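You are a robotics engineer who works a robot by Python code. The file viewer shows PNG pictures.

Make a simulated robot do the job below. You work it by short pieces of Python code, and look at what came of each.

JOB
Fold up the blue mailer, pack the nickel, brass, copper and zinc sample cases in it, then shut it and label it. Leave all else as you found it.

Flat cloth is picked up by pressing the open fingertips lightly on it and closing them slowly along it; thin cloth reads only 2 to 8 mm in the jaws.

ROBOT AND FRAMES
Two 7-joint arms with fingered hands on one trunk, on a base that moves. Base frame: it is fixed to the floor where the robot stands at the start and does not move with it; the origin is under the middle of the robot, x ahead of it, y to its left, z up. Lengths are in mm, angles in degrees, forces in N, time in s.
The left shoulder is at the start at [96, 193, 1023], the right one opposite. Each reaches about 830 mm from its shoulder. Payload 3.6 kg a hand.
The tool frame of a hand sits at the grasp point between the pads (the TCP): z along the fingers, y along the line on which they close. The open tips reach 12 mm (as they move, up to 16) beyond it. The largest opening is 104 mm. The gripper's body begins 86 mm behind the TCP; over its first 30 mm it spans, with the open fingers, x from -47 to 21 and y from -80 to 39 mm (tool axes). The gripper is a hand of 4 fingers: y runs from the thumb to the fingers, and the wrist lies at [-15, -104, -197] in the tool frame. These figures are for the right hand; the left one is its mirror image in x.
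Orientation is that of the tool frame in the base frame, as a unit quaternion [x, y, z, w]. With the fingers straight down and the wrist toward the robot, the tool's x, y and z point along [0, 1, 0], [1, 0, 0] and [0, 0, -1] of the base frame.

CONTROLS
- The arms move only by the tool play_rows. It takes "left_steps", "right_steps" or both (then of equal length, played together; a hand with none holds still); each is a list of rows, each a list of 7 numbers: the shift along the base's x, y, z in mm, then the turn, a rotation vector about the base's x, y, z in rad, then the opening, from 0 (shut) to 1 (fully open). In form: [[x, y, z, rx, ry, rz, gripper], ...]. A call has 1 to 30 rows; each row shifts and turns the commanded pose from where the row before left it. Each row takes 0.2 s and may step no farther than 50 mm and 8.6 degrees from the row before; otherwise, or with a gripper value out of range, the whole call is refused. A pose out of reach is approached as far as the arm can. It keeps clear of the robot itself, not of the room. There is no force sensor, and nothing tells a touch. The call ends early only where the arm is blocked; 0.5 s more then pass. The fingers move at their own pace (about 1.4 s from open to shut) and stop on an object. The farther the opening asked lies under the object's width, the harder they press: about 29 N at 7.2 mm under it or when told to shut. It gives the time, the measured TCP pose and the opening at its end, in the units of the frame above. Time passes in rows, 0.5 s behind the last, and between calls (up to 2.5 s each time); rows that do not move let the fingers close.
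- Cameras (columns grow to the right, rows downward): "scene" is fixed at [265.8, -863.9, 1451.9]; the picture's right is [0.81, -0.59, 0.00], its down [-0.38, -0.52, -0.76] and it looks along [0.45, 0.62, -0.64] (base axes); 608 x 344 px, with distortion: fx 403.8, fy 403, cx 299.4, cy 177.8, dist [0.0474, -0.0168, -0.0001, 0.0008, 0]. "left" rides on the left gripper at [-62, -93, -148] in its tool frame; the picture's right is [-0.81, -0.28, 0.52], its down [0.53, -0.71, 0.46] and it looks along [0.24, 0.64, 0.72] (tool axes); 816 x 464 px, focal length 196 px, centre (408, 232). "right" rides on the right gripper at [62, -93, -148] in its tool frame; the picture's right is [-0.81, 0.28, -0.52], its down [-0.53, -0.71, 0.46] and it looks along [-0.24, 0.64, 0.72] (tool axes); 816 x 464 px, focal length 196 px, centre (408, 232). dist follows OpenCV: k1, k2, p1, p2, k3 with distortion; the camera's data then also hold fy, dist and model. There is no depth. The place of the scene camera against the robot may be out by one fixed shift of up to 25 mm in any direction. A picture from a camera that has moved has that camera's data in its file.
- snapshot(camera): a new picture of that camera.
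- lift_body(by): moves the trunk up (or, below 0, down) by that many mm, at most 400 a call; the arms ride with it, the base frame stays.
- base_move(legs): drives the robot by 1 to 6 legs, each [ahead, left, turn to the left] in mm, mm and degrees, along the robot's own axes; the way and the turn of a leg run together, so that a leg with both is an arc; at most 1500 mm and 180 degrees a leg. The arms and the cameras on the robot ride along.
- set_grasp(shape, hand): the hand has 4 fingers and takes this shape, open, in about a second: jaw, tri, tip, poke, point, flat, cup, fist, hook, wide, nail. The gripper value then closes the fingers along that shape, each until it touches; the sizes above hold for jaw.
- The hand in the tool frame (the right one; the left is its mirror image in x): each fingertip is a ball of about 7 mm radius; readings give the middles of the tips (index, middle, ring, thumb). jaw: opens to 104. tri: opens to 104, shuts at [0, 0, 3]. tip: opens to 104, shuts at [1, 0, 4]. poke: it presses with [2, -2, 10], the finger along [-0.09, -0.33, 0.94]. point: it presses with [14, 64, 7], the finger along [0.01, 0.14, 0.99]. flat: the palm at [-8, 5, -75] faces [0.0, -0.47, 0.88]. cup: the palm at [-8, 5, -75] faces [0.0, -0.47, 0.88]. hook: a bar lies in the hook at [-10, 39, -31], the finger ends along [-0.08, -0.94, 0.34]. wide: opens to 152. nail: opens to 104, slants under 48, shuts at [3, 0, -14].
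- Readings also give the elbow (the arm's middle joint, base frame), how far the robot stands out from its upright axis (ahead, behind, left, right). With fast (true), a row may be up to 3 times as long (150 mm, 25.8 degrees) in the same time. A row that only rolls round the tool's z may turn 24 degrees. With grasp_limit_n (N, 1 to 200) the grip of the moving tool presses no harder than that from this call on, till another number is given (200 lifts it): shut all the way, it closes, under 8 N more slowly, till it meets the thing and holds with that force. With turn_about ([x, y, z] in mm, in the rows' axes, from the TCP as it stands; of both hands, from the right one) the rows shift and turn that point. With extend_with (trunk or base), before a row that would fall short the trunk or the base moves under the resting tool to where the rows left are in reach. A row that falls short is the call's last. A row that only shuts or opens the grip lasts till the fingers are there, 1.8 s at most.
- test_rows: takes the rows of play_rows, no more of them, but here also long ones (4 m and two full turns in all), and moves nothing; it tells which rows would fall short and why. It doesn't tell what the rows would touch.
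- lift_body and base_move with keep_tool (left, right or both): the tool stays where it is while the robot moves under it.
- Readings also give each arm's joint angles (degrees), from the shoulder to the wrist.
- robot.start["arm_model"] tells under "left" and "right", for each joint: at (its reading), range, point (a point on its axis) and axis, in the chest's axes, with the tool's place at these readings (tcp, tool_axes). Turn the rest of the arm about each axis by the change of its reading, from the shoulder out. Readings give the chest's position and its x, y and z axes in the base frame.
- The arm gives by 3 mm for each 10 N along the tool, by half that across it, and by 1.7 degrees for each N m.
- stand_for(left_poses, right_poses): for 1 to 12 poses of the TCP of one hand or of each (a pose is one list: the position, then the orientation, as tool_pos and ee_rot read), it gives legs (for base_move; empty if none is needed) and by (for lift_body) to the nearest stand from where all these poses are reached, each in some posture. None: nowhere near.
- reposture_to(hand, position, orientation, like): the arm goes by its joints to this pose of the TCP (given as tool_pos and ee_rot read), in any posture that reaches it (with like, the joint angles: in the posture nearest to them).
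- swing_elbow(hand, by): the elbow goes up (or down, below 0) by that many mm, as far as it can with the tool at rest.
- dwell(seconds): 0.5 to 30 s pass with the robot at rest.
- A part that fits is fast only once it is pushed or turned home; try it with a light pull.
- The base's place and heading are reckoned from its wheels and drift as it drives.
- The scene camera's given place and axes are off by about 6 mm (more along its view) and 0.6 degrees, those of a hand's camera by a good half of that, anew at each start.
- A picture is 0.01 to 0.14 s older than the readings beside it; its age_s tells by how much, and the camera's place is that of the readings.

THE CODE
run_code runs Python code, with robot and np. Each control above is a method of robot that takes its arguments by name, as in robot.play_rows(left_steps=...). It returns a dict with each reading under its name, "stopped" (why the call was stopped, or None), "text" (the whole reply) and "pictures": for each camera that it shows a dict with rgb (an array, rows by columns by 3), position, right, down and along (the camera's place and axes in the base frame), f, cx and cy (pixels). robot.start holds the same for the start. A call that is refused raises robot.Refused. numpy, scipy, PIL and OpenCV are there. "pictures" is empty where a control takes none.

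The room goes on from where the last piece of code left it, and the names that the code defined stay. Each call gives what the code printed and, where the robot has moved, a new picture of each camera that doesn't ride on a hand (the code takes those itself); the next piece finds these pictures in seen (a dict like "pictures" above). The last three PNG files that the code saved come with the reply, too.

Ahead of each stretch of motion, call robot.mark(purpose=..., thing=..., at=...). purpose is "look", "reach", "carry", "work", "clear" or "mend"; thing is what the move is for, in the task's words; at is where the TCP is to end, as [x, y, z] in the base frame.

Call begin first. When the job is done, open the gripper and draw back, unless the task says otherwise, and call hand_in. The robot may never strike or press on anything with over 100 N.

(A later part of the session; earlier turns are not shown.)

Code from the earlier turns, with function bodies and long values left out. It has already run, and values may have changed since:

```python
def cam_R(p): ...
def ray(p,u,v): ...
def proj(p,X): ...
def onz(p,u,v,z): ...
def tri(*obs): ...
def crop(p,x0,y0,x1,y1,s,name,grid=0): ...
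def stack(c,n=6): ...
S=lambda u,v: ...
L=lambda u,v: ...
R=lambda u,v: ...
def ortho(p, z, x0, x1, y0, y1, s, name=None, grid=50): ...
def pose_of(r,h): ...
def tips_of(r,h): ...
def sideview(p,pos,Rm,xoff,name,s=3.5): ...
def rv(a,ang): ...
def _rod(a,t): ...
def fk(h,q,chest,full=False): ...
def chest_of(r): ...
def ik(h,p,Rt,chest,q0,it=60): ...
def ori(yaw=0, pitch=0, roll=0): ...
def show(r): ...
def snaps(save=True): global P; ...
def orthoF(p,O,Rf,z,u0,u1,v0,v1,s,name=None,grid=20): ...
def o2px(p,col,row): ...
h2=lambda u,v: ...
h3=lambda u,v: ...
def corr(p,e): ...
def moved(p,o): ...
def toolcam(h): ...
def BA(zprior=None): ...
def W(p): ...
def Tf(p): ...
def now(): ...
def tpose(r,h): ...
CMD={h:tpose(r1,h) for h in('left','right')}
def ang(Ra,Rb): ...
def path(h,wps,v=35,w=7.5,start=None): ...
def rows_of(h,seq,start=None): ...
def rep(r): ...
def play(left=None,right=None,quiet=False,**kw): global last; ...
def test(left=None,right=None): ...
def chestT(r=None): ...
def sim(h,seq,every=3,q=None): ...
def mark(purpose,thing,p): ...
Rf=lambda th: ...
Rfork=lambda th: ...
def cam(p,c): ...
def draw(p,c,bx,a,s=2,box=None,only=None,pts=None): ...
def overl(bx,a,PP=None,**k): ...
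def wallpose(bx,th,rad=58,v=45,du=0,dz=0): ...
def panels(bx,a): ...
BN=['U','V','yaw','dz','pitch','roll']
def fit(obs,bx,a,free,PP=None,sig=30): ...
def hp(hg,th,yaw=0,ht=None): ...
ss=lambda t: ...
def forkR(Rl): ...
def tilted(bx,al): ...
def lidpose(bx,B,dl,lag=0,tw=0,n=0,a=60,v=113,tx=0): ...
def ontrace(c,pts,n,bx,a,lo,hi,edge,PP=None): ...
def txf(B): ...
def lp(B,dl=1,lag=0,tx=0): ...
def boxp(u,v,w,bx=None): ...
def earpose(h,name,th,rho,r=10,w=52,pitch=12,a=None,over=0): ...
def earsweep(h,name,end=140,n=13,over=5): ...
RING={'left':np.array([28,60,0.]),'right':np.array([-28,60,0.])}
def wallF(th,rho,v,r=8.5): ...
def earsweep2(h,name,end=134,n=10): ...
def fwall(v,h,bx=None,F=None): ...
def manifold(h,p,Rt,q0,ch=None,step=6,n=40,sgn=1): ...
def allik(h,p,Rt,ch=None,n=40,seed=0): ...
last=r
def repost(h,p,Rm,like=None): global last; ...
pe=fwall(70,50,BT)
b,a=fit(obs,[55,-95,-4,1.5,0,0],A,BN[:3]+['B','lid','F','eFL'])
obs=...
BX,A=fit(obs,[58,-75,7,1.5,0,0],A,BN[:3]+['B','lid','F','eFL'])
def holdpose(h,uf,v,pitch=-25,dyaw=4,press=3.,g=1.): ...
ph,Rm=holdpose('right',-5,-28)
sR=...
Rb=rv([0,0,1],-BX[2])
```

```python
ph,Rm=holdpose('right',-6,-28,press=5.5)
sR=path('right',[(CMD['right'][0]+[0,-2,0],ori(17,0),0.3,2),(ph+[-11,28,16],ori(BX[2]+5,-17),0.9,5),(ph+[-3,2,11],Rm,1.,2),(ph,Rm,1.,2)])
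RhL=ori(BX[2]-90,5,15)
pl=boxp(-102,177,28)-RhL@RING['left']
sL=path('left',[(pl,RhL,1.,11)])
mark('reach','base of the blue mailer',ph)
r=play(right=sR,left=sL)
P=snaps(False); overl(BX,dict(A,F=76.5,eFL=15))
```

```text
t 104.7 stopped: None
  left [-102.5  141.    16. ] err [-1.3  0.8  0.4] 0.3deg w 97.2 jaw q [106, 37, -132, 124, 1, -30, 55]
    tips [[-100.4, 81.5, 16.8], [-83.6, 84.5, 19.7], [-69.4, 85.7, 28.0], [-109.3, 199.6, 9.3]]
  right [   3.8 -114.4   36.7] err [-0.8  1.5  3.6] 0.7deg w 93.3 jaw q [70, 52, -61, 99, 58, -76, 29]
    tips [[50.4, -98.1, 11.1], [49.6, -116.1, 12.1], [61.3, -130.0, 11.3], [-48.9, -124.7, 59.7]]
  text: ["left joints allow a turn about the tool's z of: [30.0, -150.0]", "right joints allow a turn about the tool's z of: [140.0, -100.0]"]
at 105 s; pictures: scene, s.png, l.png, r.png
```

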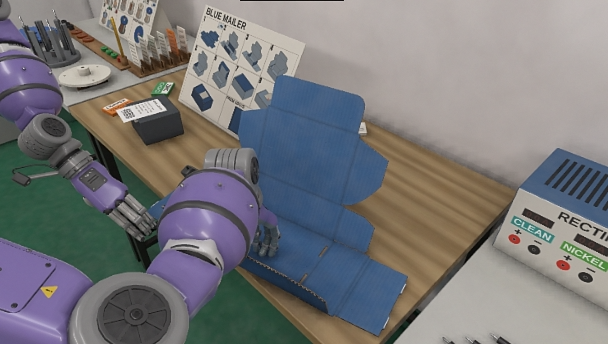

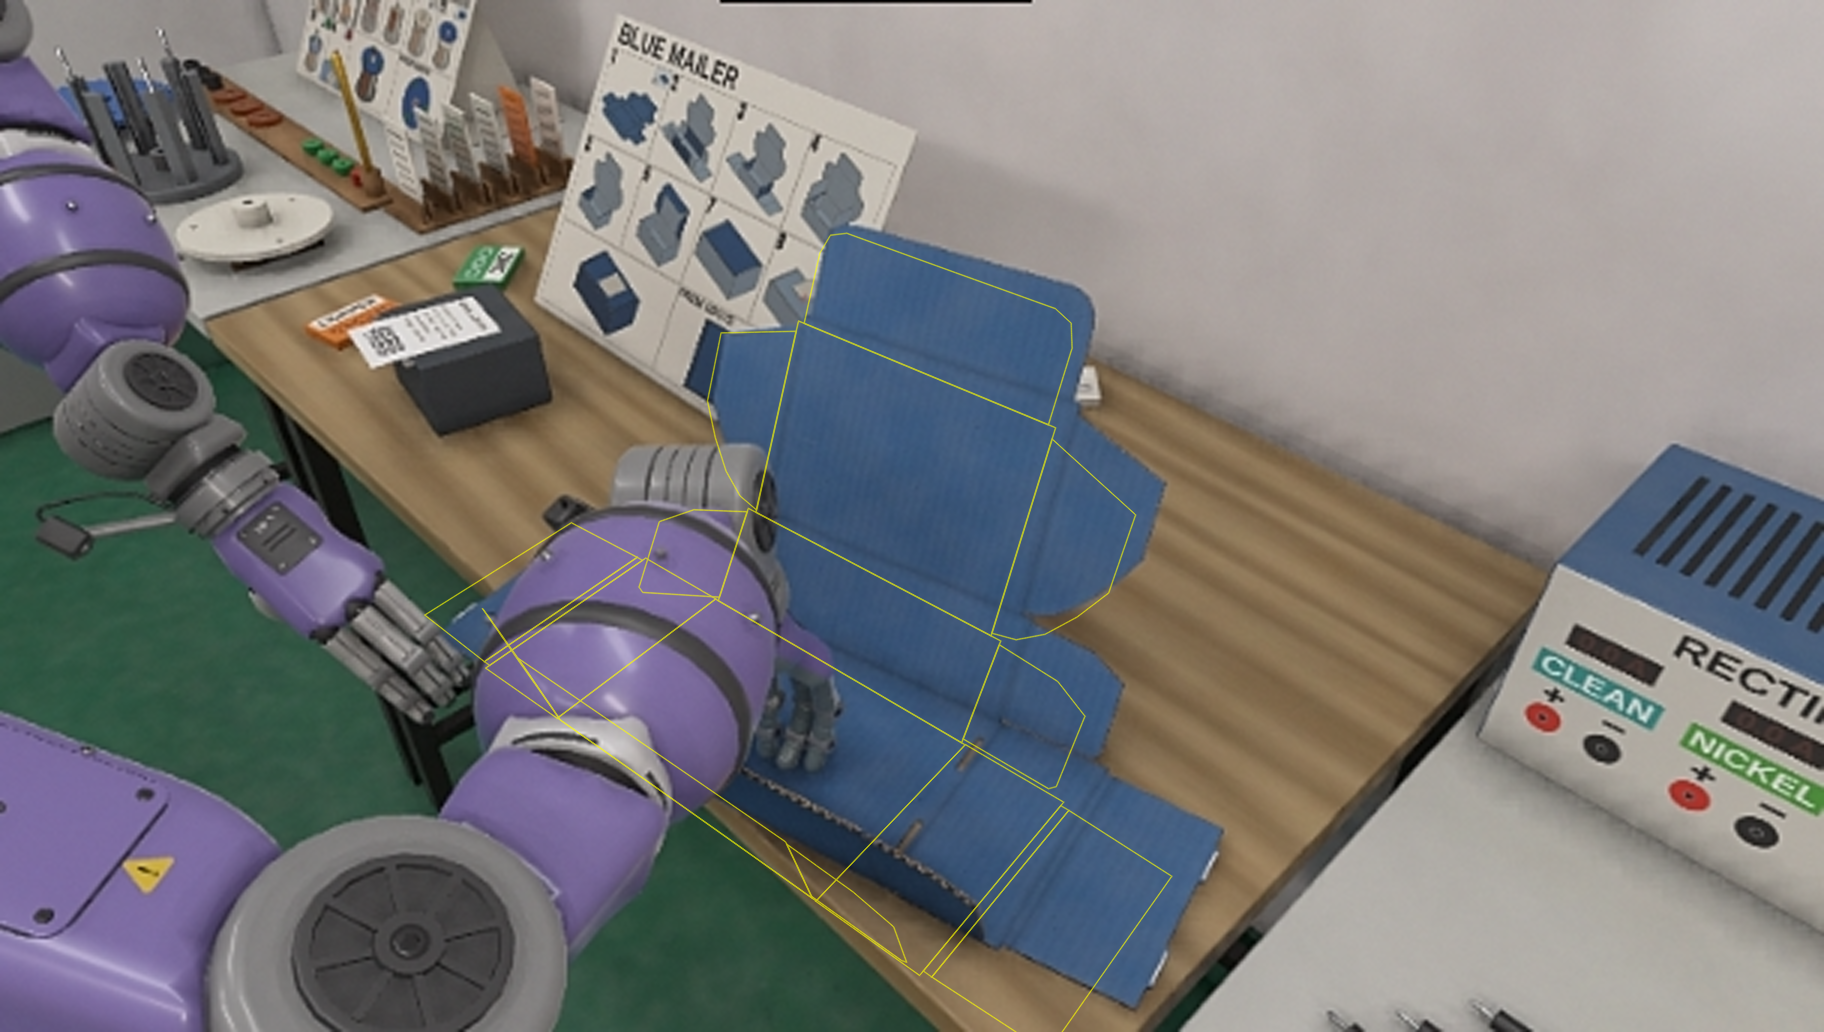

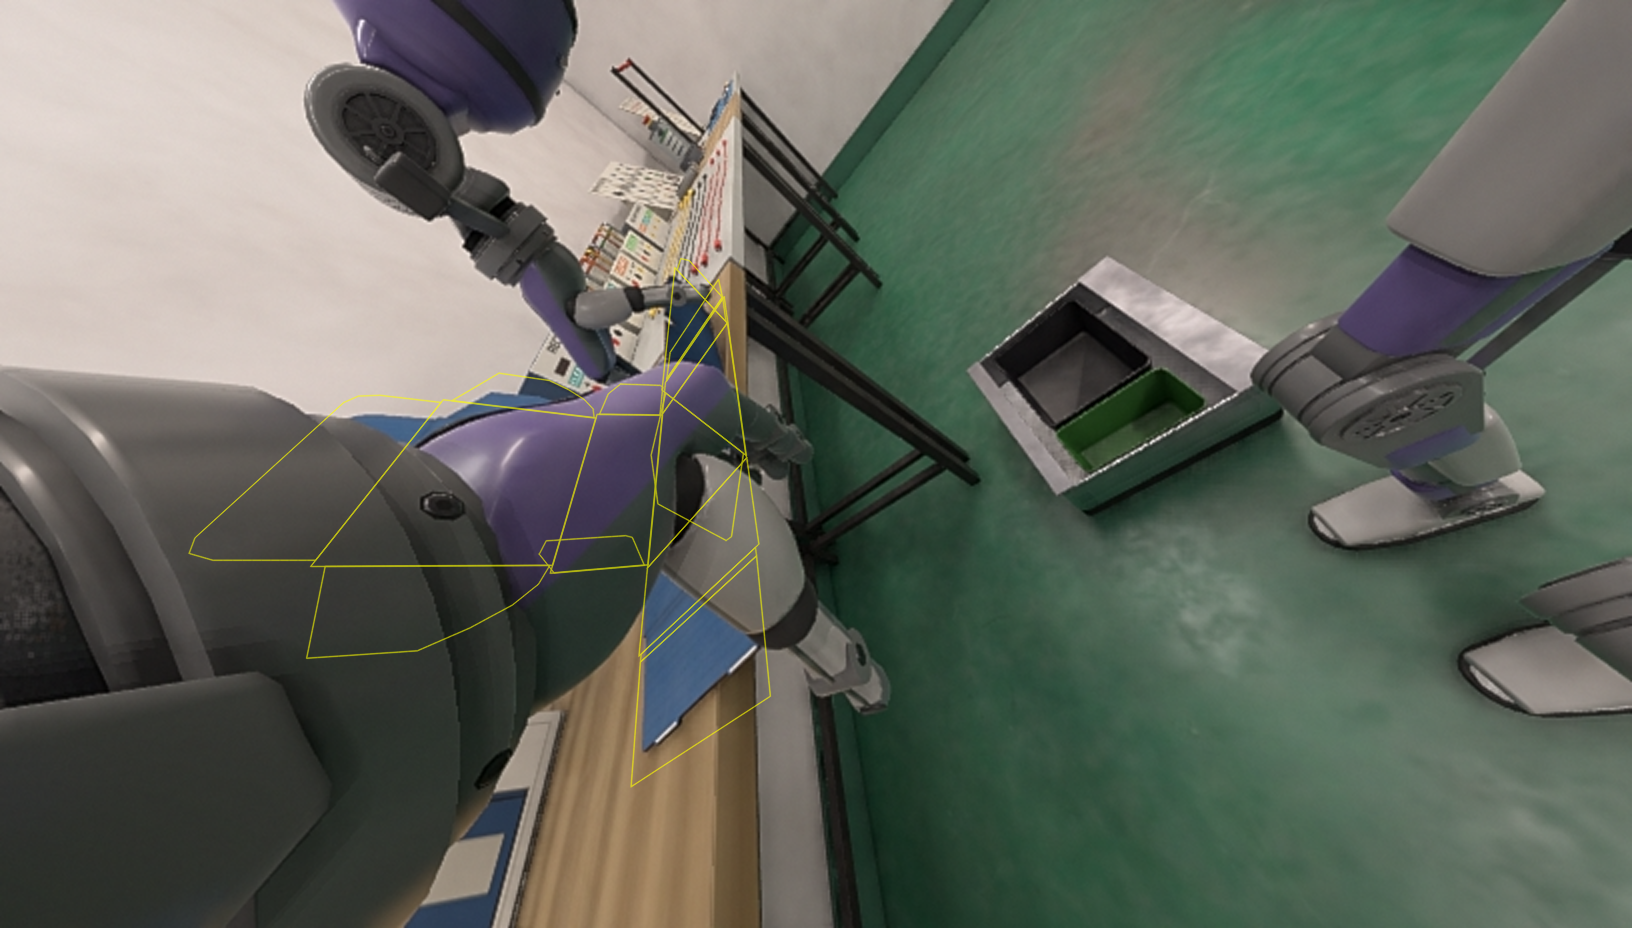

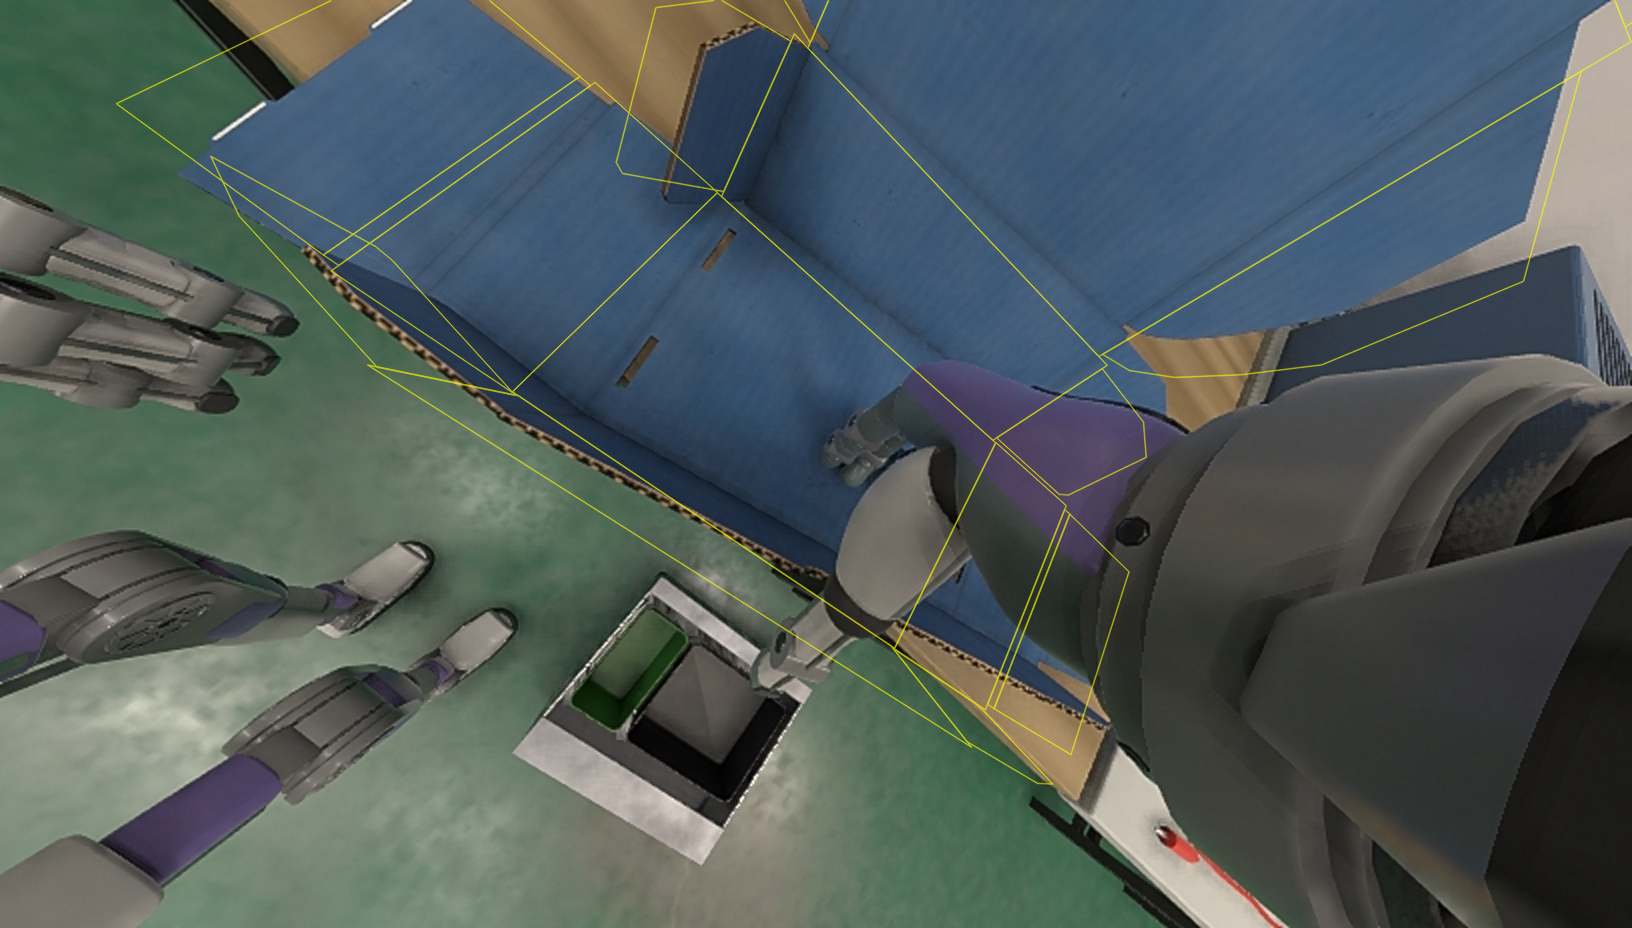

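```python
obs=[('scene','base',(-40.2,-111.5),(910,836)),('scene','base',(40.2,-111.5),(971,754)),('scene','eBR',3,(1124,682)),('scene','wR',5,(1165,484)),('scene','iR',2,(1222,830)),('scene','iR',1,(1134,1006)),
     ('right','base',(-40.2,111.5),(637,362)),('right','base',(40.2,111.5),(718,250)),('right','iL',1,(180,176)),('right','eFL',3,(306,249)),('right','F',2,(505,416)),('right','eBL',3,(701,47)),('right','eBL',2,(664,192)),('right','B',3,(1126,327)),('left','iL',2,(645,749))]
BX,A=fit(obs,[80,-92,15,1.5,0,0],A,BN[:3]+['B','lid','F','eFL','eBL'])
print(boxp(-70,276,0),boxp(-77,-117,0))
def tob(p): return (rv([0,0,1],-BX[2])@(np.array(p)-boxp(0,0,0)).T).T
print(tob(Tf(tips_of(last,'right'))).round(1))
overl(BX,A)
crop(P['left'],230,90,400,220,7,'l.png')
```

```text
fit [81.9, -93.2, 14.2, 1.5, 0.0, 0.0] {'F': 75.7, 'B': 60.0, 'lid': 8.3, 'oL': -0.0, 'wL': 0, 'eBL': 75.3, 'eFL': 10.0} res [0.5, 0.7, 0.3, 0.3, 1.2, 1.5, 1.0, 0.4, 1.3, 0.8, 0.5, 0.8, 0.7, 3.3, 3.5]
[-53.56661283 157.25584401   0.        ] [  35.85326947 -225.50006338    0.        ]
[[ -31.7    2.9   11.1]
 [ -36.9  -14.2   12.1]
 [ -29.   -30.6   11.3]
 [-134.5    1.5   59.7]]
at 105 s; pictures: s.png, r.png, l.png
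```

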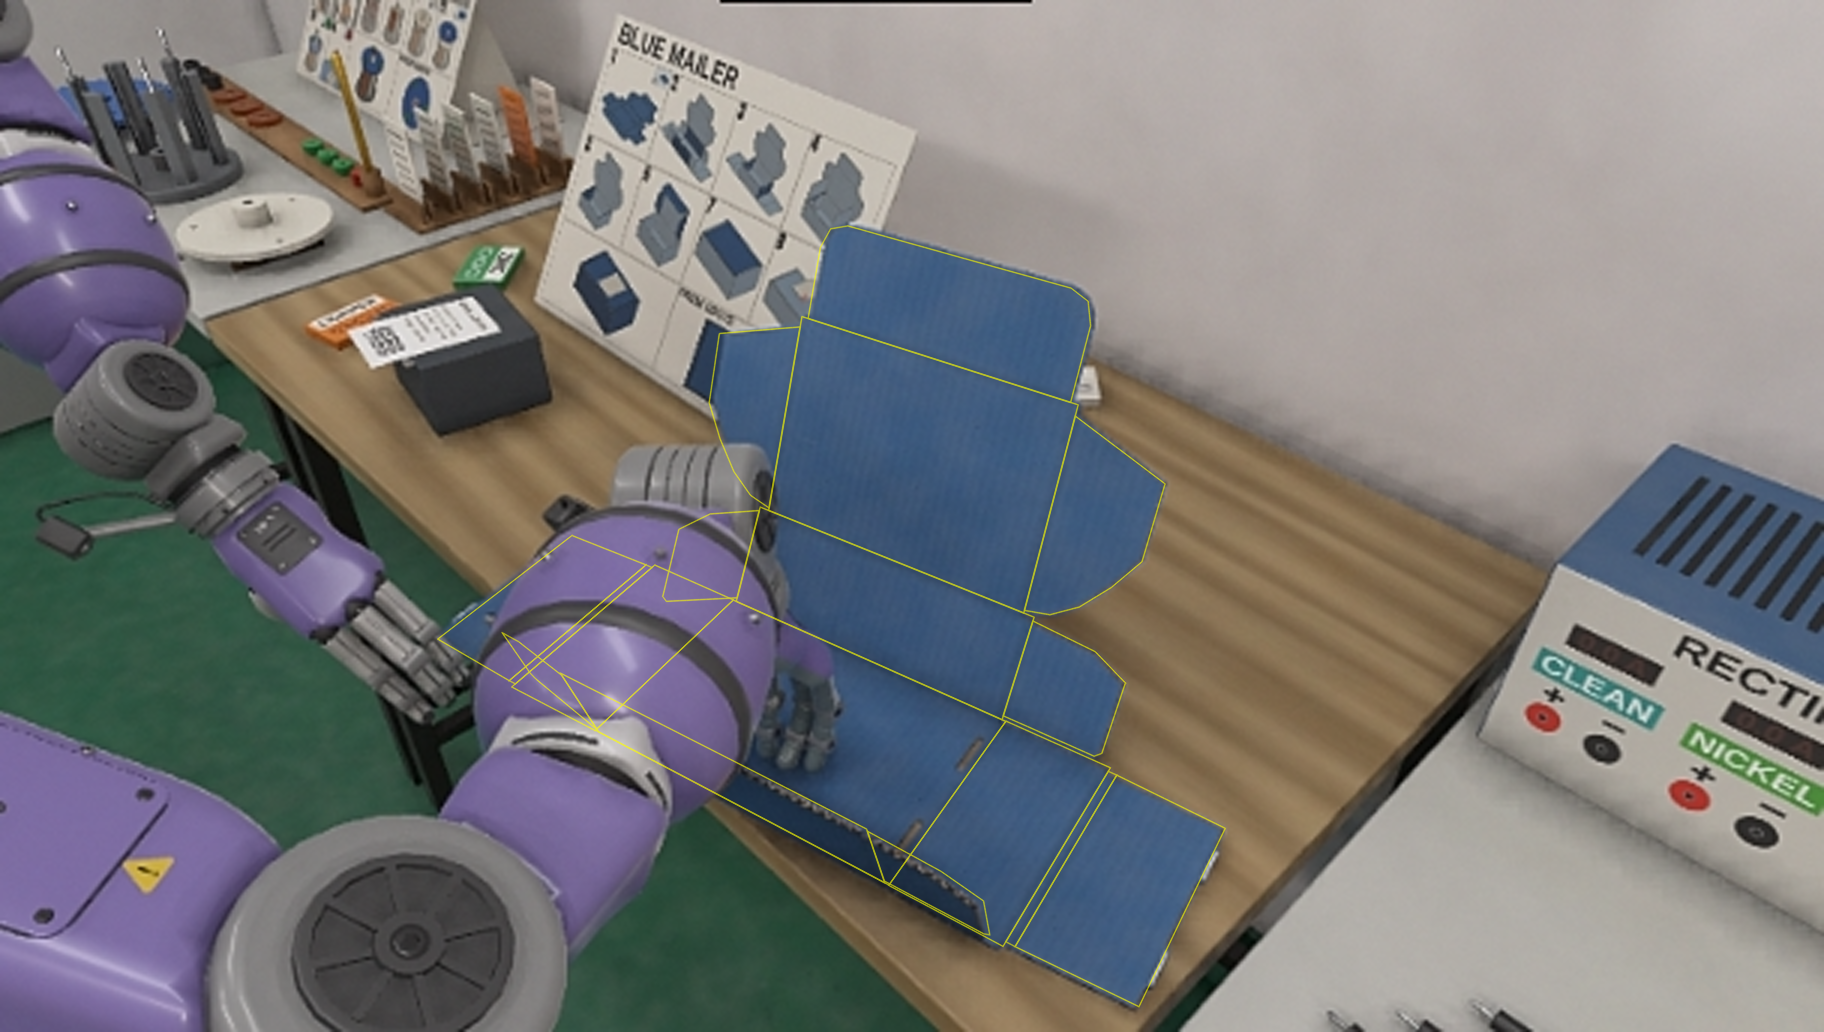

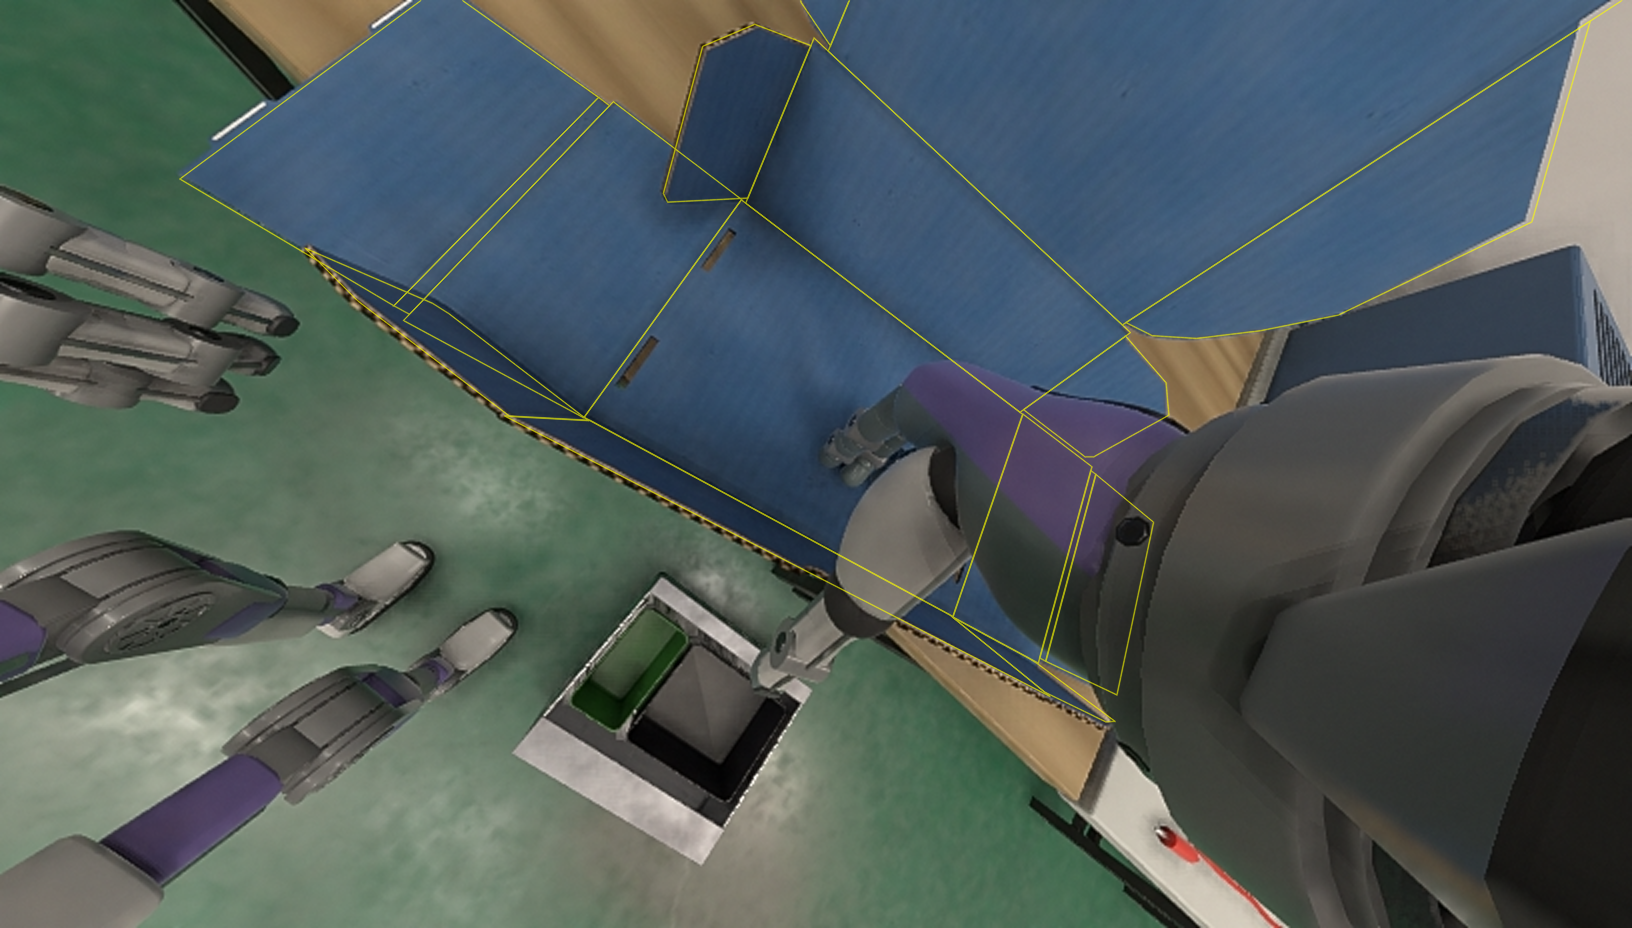

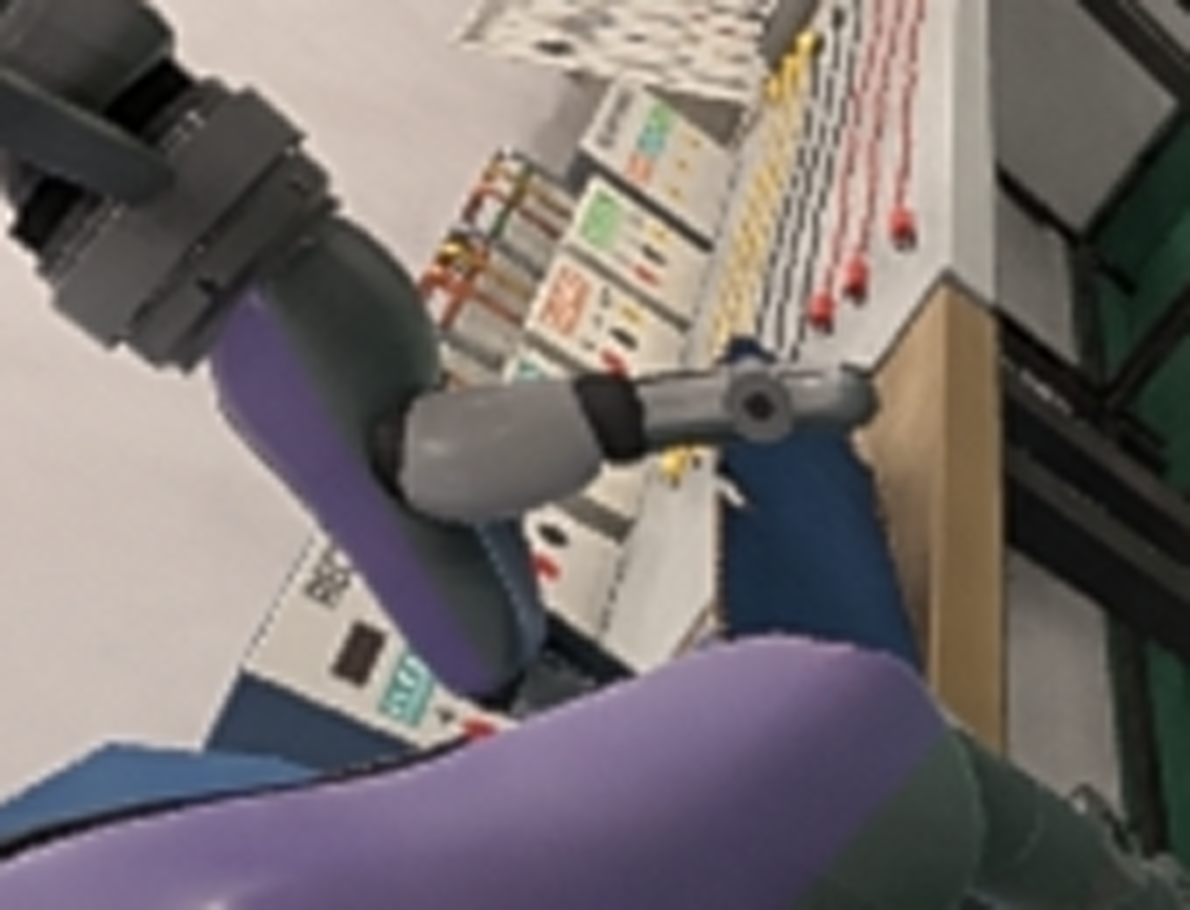

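```python
def fpts(h,g=1.):
    sx=1 if h=='right' else -1; y=8+51*g
    T=np.array([[6*sx,y,3],[-11*sx,y,4],[-28*sx,y+1,0.]]); 
    return np.vstack([T,T+[0,6+6*(1-g),-20]]),np.array([7,7,7,8.5,8.5,8.5])
def touch(h,Rh,c,n,g=1.,soft=4.,gap=1.5):
    """TCP so that the fingers touch the plane (point c, outward normal n) near c"""
    Q,rr=fpts(h,g); Q=Q@Rh.T; d=Q@n-rr; w=np.exp(-(d[:3]-d[:3].min())/soft); w/=w.sum(); m=w@Q[:3]
    p=c-m; return p+n*(gap-((p+Q-c)@n-rr).min())
def earsweep3(h,name,e0=10,end=134,n=10):
    out=[]; wall=name[1]; sv=1 if name[2]=='L' else -1; su=1 if wall=='B' else -1
    for th in np.linspace(e0,end,n+1)[1:]:
        aa=dict(A); aa[name]=th; aa[wall]=A[wall]+np.interp(th,[0,20,50,90,135],[0,8,8,0,-8])
        O,Rm=panels(BX,aa)[1][name]; d=Rm[:,1]*sv; nn=-Rm[:,2]; up=Rm[:,0]*su
        rho=np.interp(th,[0,45,90,135],[60,56,55,62]); hh=np.interp(th,[0,40,90,135],[25,21,16,18])
        Rh=ori(BX[2]-90*sv,np.interp(th,[0,50,135],[2,4,8]),-su*sv*np.interp(th,[10,60],[15,0]))
        out.append((touch(h,Rh,O+rho*d+hh*up,nn),Rh,1.))
    return out
sL=earsweep3('left','eFL')
sL=path('left',[(sL[0][0]-rv([0,0,1],BX[2])@[17,0,0],ori(BX[2]-90,2,15),1.,2)])+sL
for p,R_,g in sL: print(tob(p+fpts('left')[0][:3]@R_.T).round().tolist(),tob(p+R_@[0,-60,2]).round())
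print(tob(Tf(tips_of(last,'left'))).round())
test(left=sL)
```

```text
[[-124.0, 193.0, 16.0], [-107.0, 192.0, 20.0], [-92.0, 191.0, 28.0]] [-112.  311.   11.]
[[-116.0, 173.0, 16.0], [-99.0, 173.0, 20.0], [-84.0, 172.0, 28.0]] [-111.  292.   15.]
[[-99.0, 173.0, 17.0], [-83.0, 173.0, 20.0], [-67.0, 172.0, 27.0]] [-94. 292.  14.]
[[-90.0, 169.0, 19.0], [-73.0, 169.0, 21.0], [-57.0, 169.0, 27.0]] [-84. 288.  14.]
[[-81.0, 164.0, 21.0], [-64.0, 164.0, 22.0], [-47.0, 163.0, 27.0]] [-75. 283.  15.]
[[-72.0, 157.0, 25.0], [-55.0, 157.0, 24.0], [-38.0, 157.0, 28.0]] [-66. 276.  17.]
[[-63.0, 148.0, 27.0], [-46.0, 148.0, 26.0], [-29.0, 148.0, 30.0]] [-57. 267.  18.]
[[-51.0, 136.0, 30.0], [-34.0, 136.0, 29.0], [-17.0, 135.0, 33.0]] [-45. 255.  19.]
[[-38.0, 122.0, 34.0], [-21.0, 122.0, 33.0], [-4.0, 122.0, 37.0]] [-32. 241.  22.]
[[-31.0, 108.0, 37.0], [-14.0, 108.0, 36.0], [3.0, 107.0, 40.0]] [-25. 226.  24.]
[[-32.0, 92.0, 39.0], [-15.0, 92.0, 38.0], [2.0, 91.0, 42.0]] [-26. 210.  24.]
[[-37.0, 78.0, 39.0], [-20.0, 78.0, 38.0], [-3.0, 78.0, 42.0]] [-31. 196.  23.]
[[-134.  214.   17.]
 [-117.  213.   20.]
 [-103.  210.   28.]
 [-114.  331.    9.]]
TEST: every row is in reach
left fingertips at the last pose, as now bent (base frame): [[473.0, -307.0, 838.0], [489.0, -301.0, 837.0], [504.0, -295.0, 841.0], [434.0, -197.0, 823.0]]
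at 107 s; pictures: scene
```

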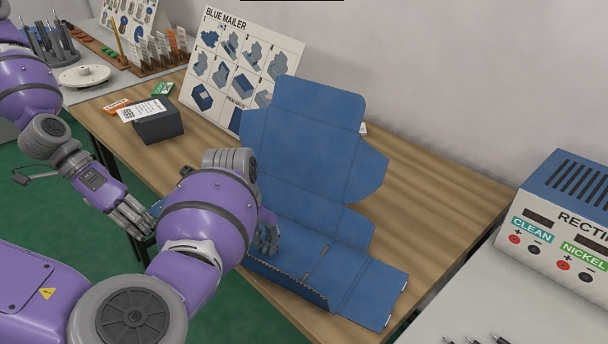

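```python
mark('work','front-left ear of the blue mailer',sL[-1][0])
r=play(left=sL[:7])
P=snaps(False); overl(BX,dict(A,F=80,eFL=72))
```

```text
t 108.6 stopped: None
  left [-25.5  95.2  26.1] err [-1.6  1.3  1.2] 0.2deg w 97.1 jaw q [117, 21, -137, 101, 30, -5, 58]
    tips [[-17.3, 36.3, 28.5], [-0.7, 40.9, 26.9], [16.3, 46.4, 31.5], [-39.6, 152.4, 19.3]]
  right [   7.3 -115.6   38.7] err [2.6 0.2 5.6] 2.0deg w 97.2 jaw q [70, 52, -61, 100, 57, -75, 30]
    tips [[57.1, -99.3, 13.6], [66.8, -114.5, 11.2], [65.3, -131.3, 14.6], [-47.1, -127.1, 61.4]]
  text: ["left joints allow a turn about the tool's z of: [190.0, -170.0]"]
at 109 s; pictures: scene, s.png, l.png, r.png
```

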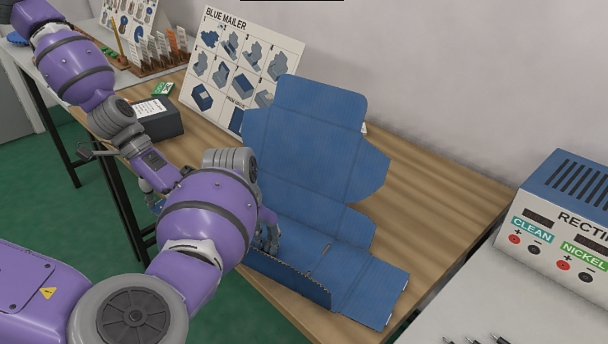

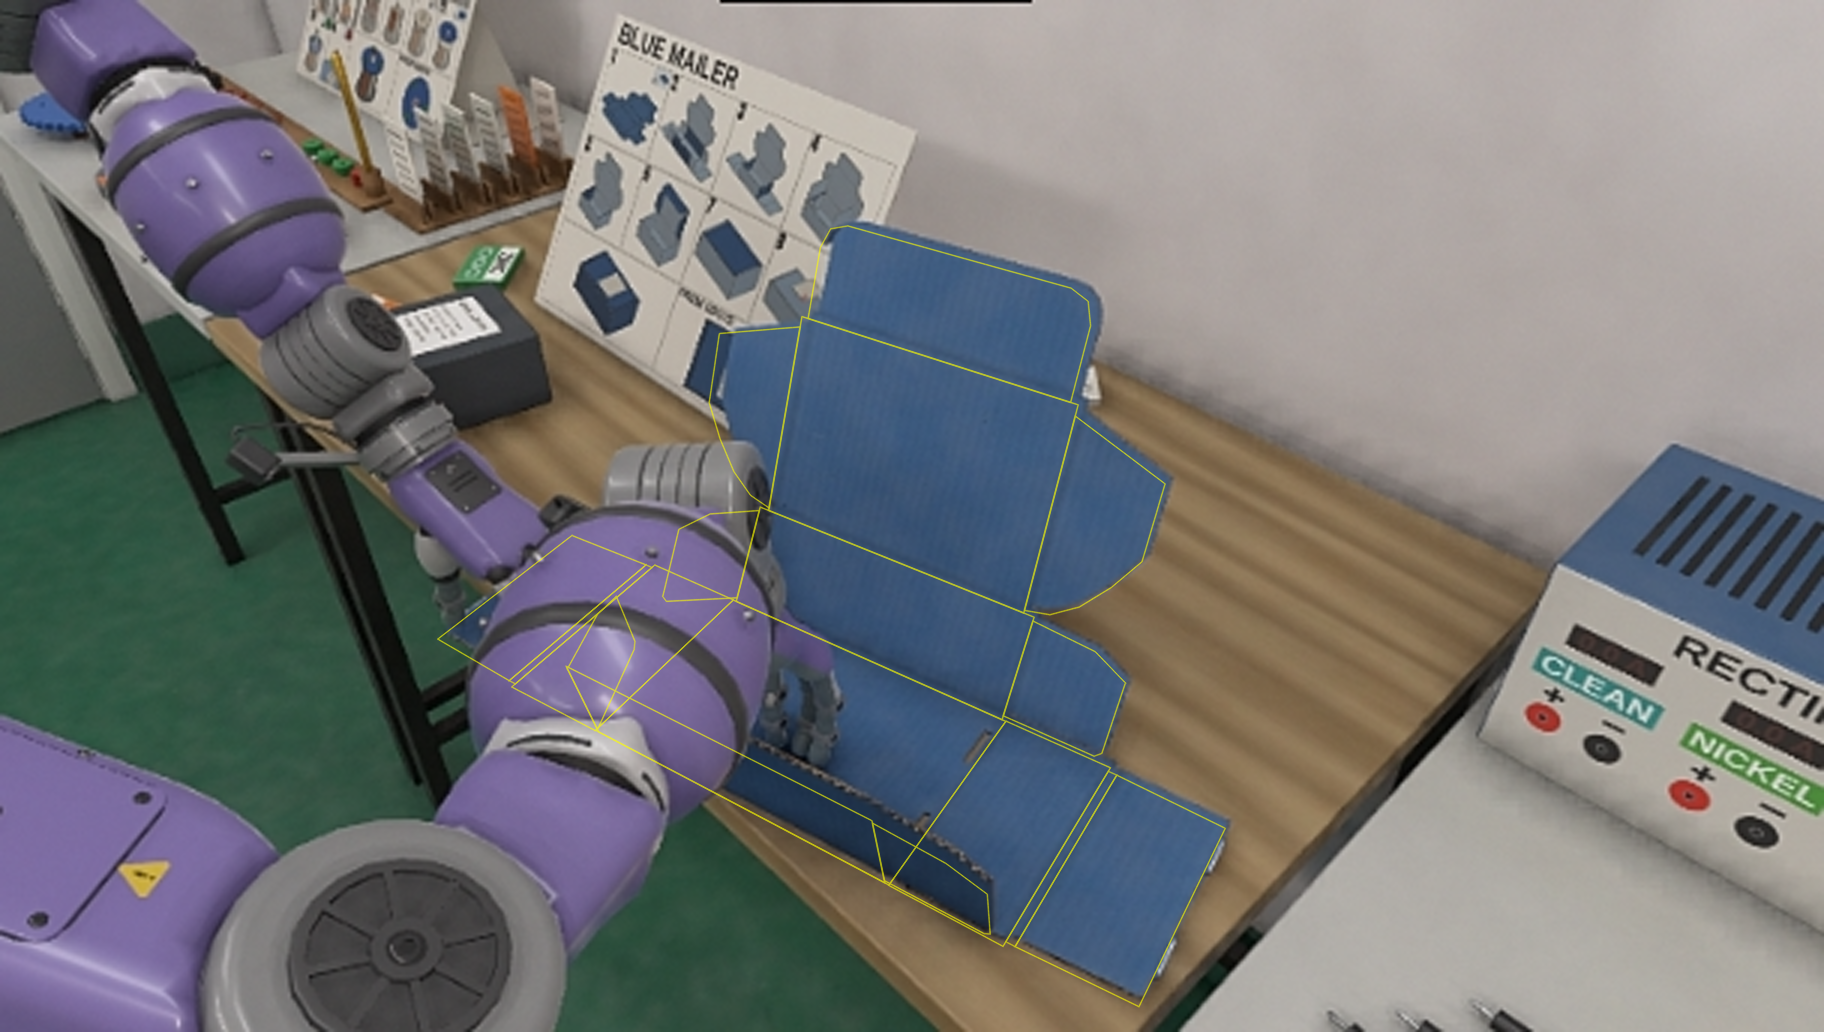

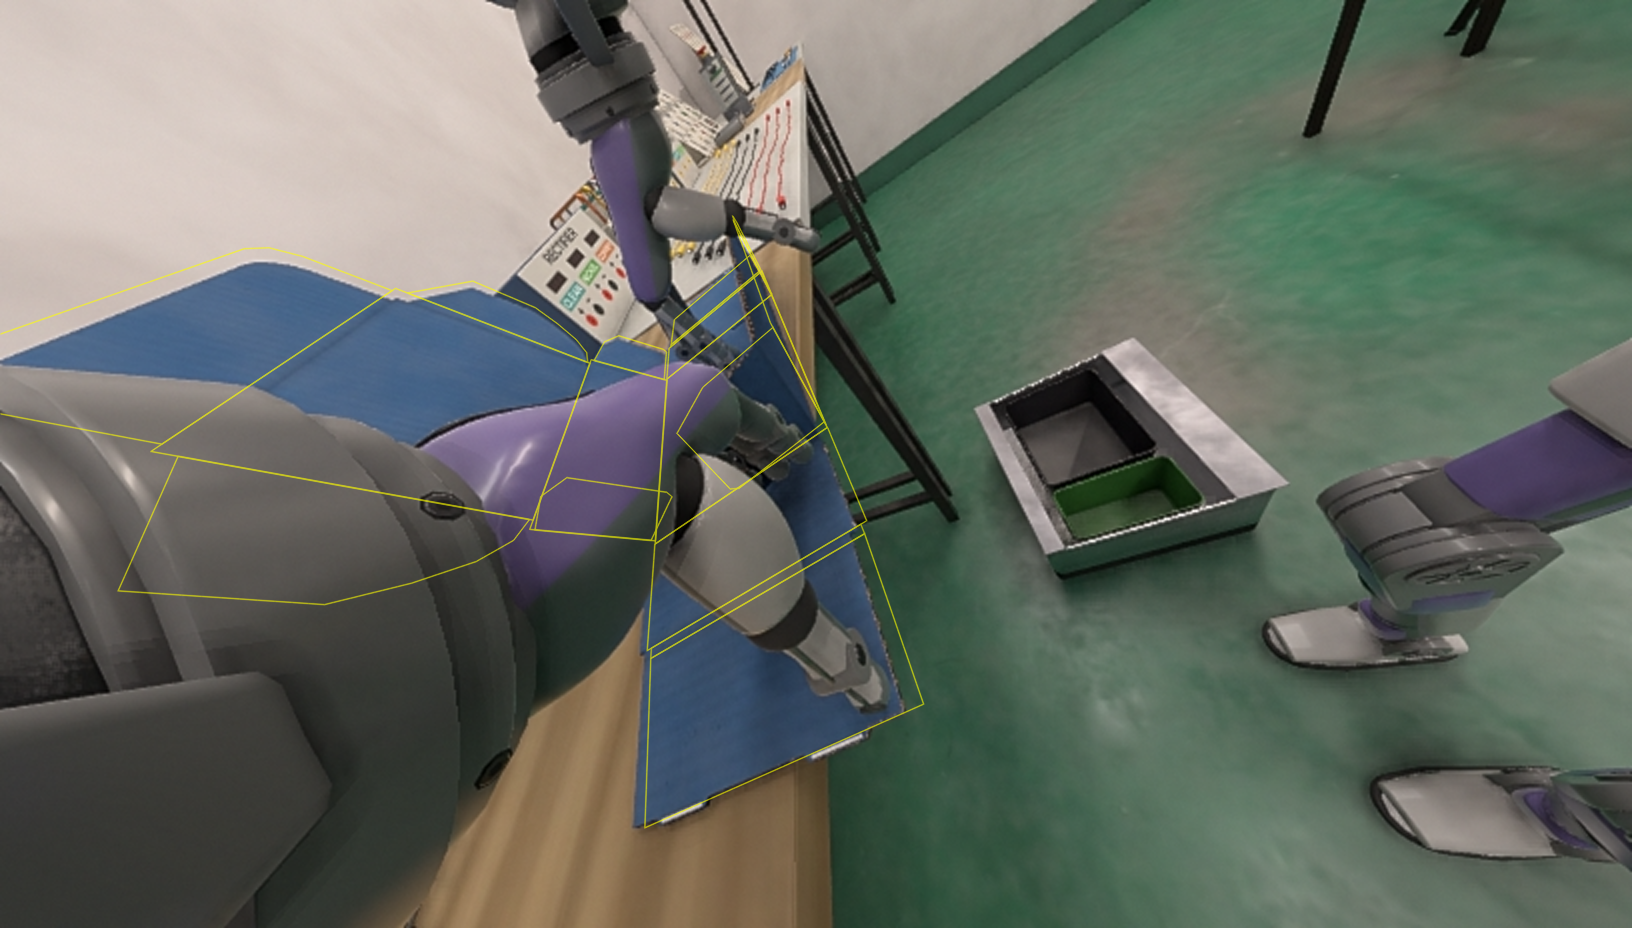

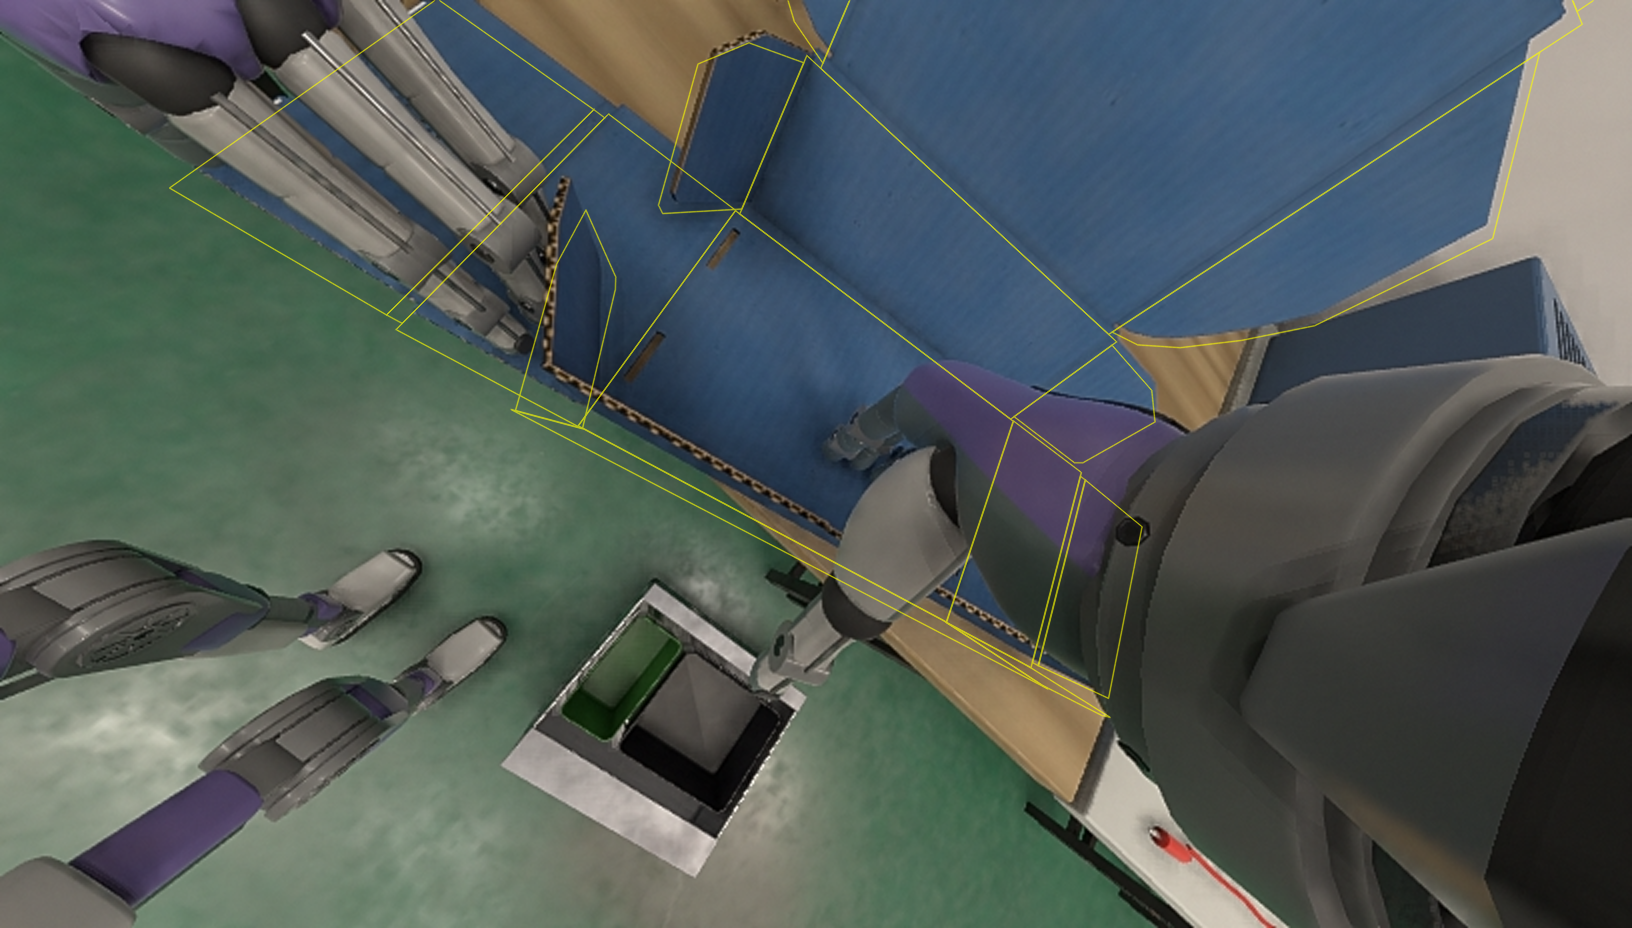

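```python
obs=[('scene','base',(40.2,-111.5),(979,748)),('scene','eBR',3,(1129,678)),('scene','wR',5,(1173,478)),('scene','iR',2,(1230,820)),('scene','iR',1,(1140,996)),
     ('right','base',(-40.2,111.5),(645,357)),('right','base',(40.2,111.5),(723,248)),('right','eFL',3,(564,180)),('right','F',2,(547,368)),('right','eBL',3,(712,53)),('right','B',3,(1117,328)),('left','iL',2,(635,826)),('left','iL',1,(904,712))]
b,a=fit(obs,BX,dict(A,eFL=65,F=90),BN[:3]+['B','lid','F','eFL'])
BX=[(BX[0]+b[0])/2,b[1],b[2],1.5,0,0]
sL=earsweep3('left','eFL')[5:]
for p,R_,g in sL: print(tob(p+fpts('left')[0][:3]@R_.T).round().tolist())
sR=path('right',[(CMD['right'][0]+[0,0,-2],None,1.,1)])
r=play(left=sL,right=sR)
P=snaps(False); overl(BX,dict(A,F=68,eFL=134))
```

```text
fit [89.9, -92.0, 14.1, 1.5, 0.0, 0.0] {'F': 85.4, 'B': 59.9, 'lid': 7.1, 'oL': -0.0, 'wL': 0, 'eBL': 75.3, 'eFL': 59.3} res [0.9, 1.1, 0.5, 0.1, 1.7, 1.6, 1.6, 0.7, 0.6, 0.4, 2.6, 3.0, 1.3]
[[-51.0, 136.0, 30.0], [-34.0, 136.0, 29.0], [-17.0, 135.0, 33.0]]
[[-38.0, 122.0, 34.0], [-21.0, 122.0, 33.0], [-4.0, 122.0, 37.0]]
[[-31.0, 108.0, 37.0], [-14.0, 108.0, 36.0], [3.0, 107.0, 40.0]]
[[-32.0, 92.0, 39.0], [-15.0, 92.0, 38.0], [2.0, 91.0, 42.0]]
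[[-37.0, 78.0, 39.0], [-20.0, 78.0, 38.0], [-3.0, 78.0, 42.0]]
t 112.1 stopped: None
  left [20.6 33.1 35.8] err [-1.4 -0.3  2.2] 0.4deg w 96.7 jaw q [117, 10, -137, 87, 35, 2, 62]
    tips [[28.8, -25.6, 41.3], [45.4, -21.1, 39.6], [60.2, -16.6, 43.7], [6.5, 89.8, 25.9]]
  right [   9.8 -114.3   37.6] err [5.2 1.6 6.5] 2.0deg w 96.5 jaw q [70, 52, -61, 99, 57, -75, 29]
    tips [[59.6, -98.0, 12.5], [61.8, -115.4, 11.8], [67.8, -130.0, 13.5], [-44.1, -126.1, 59.8]]
  text: ["left joints allow a turn about the tool's z of: [90.0, -120.0]", "right joints allow a turn about the tool's z of: [140.0, -100.0]"]
at 112 s; pictures: scene, s.png, l.png, r.png
```

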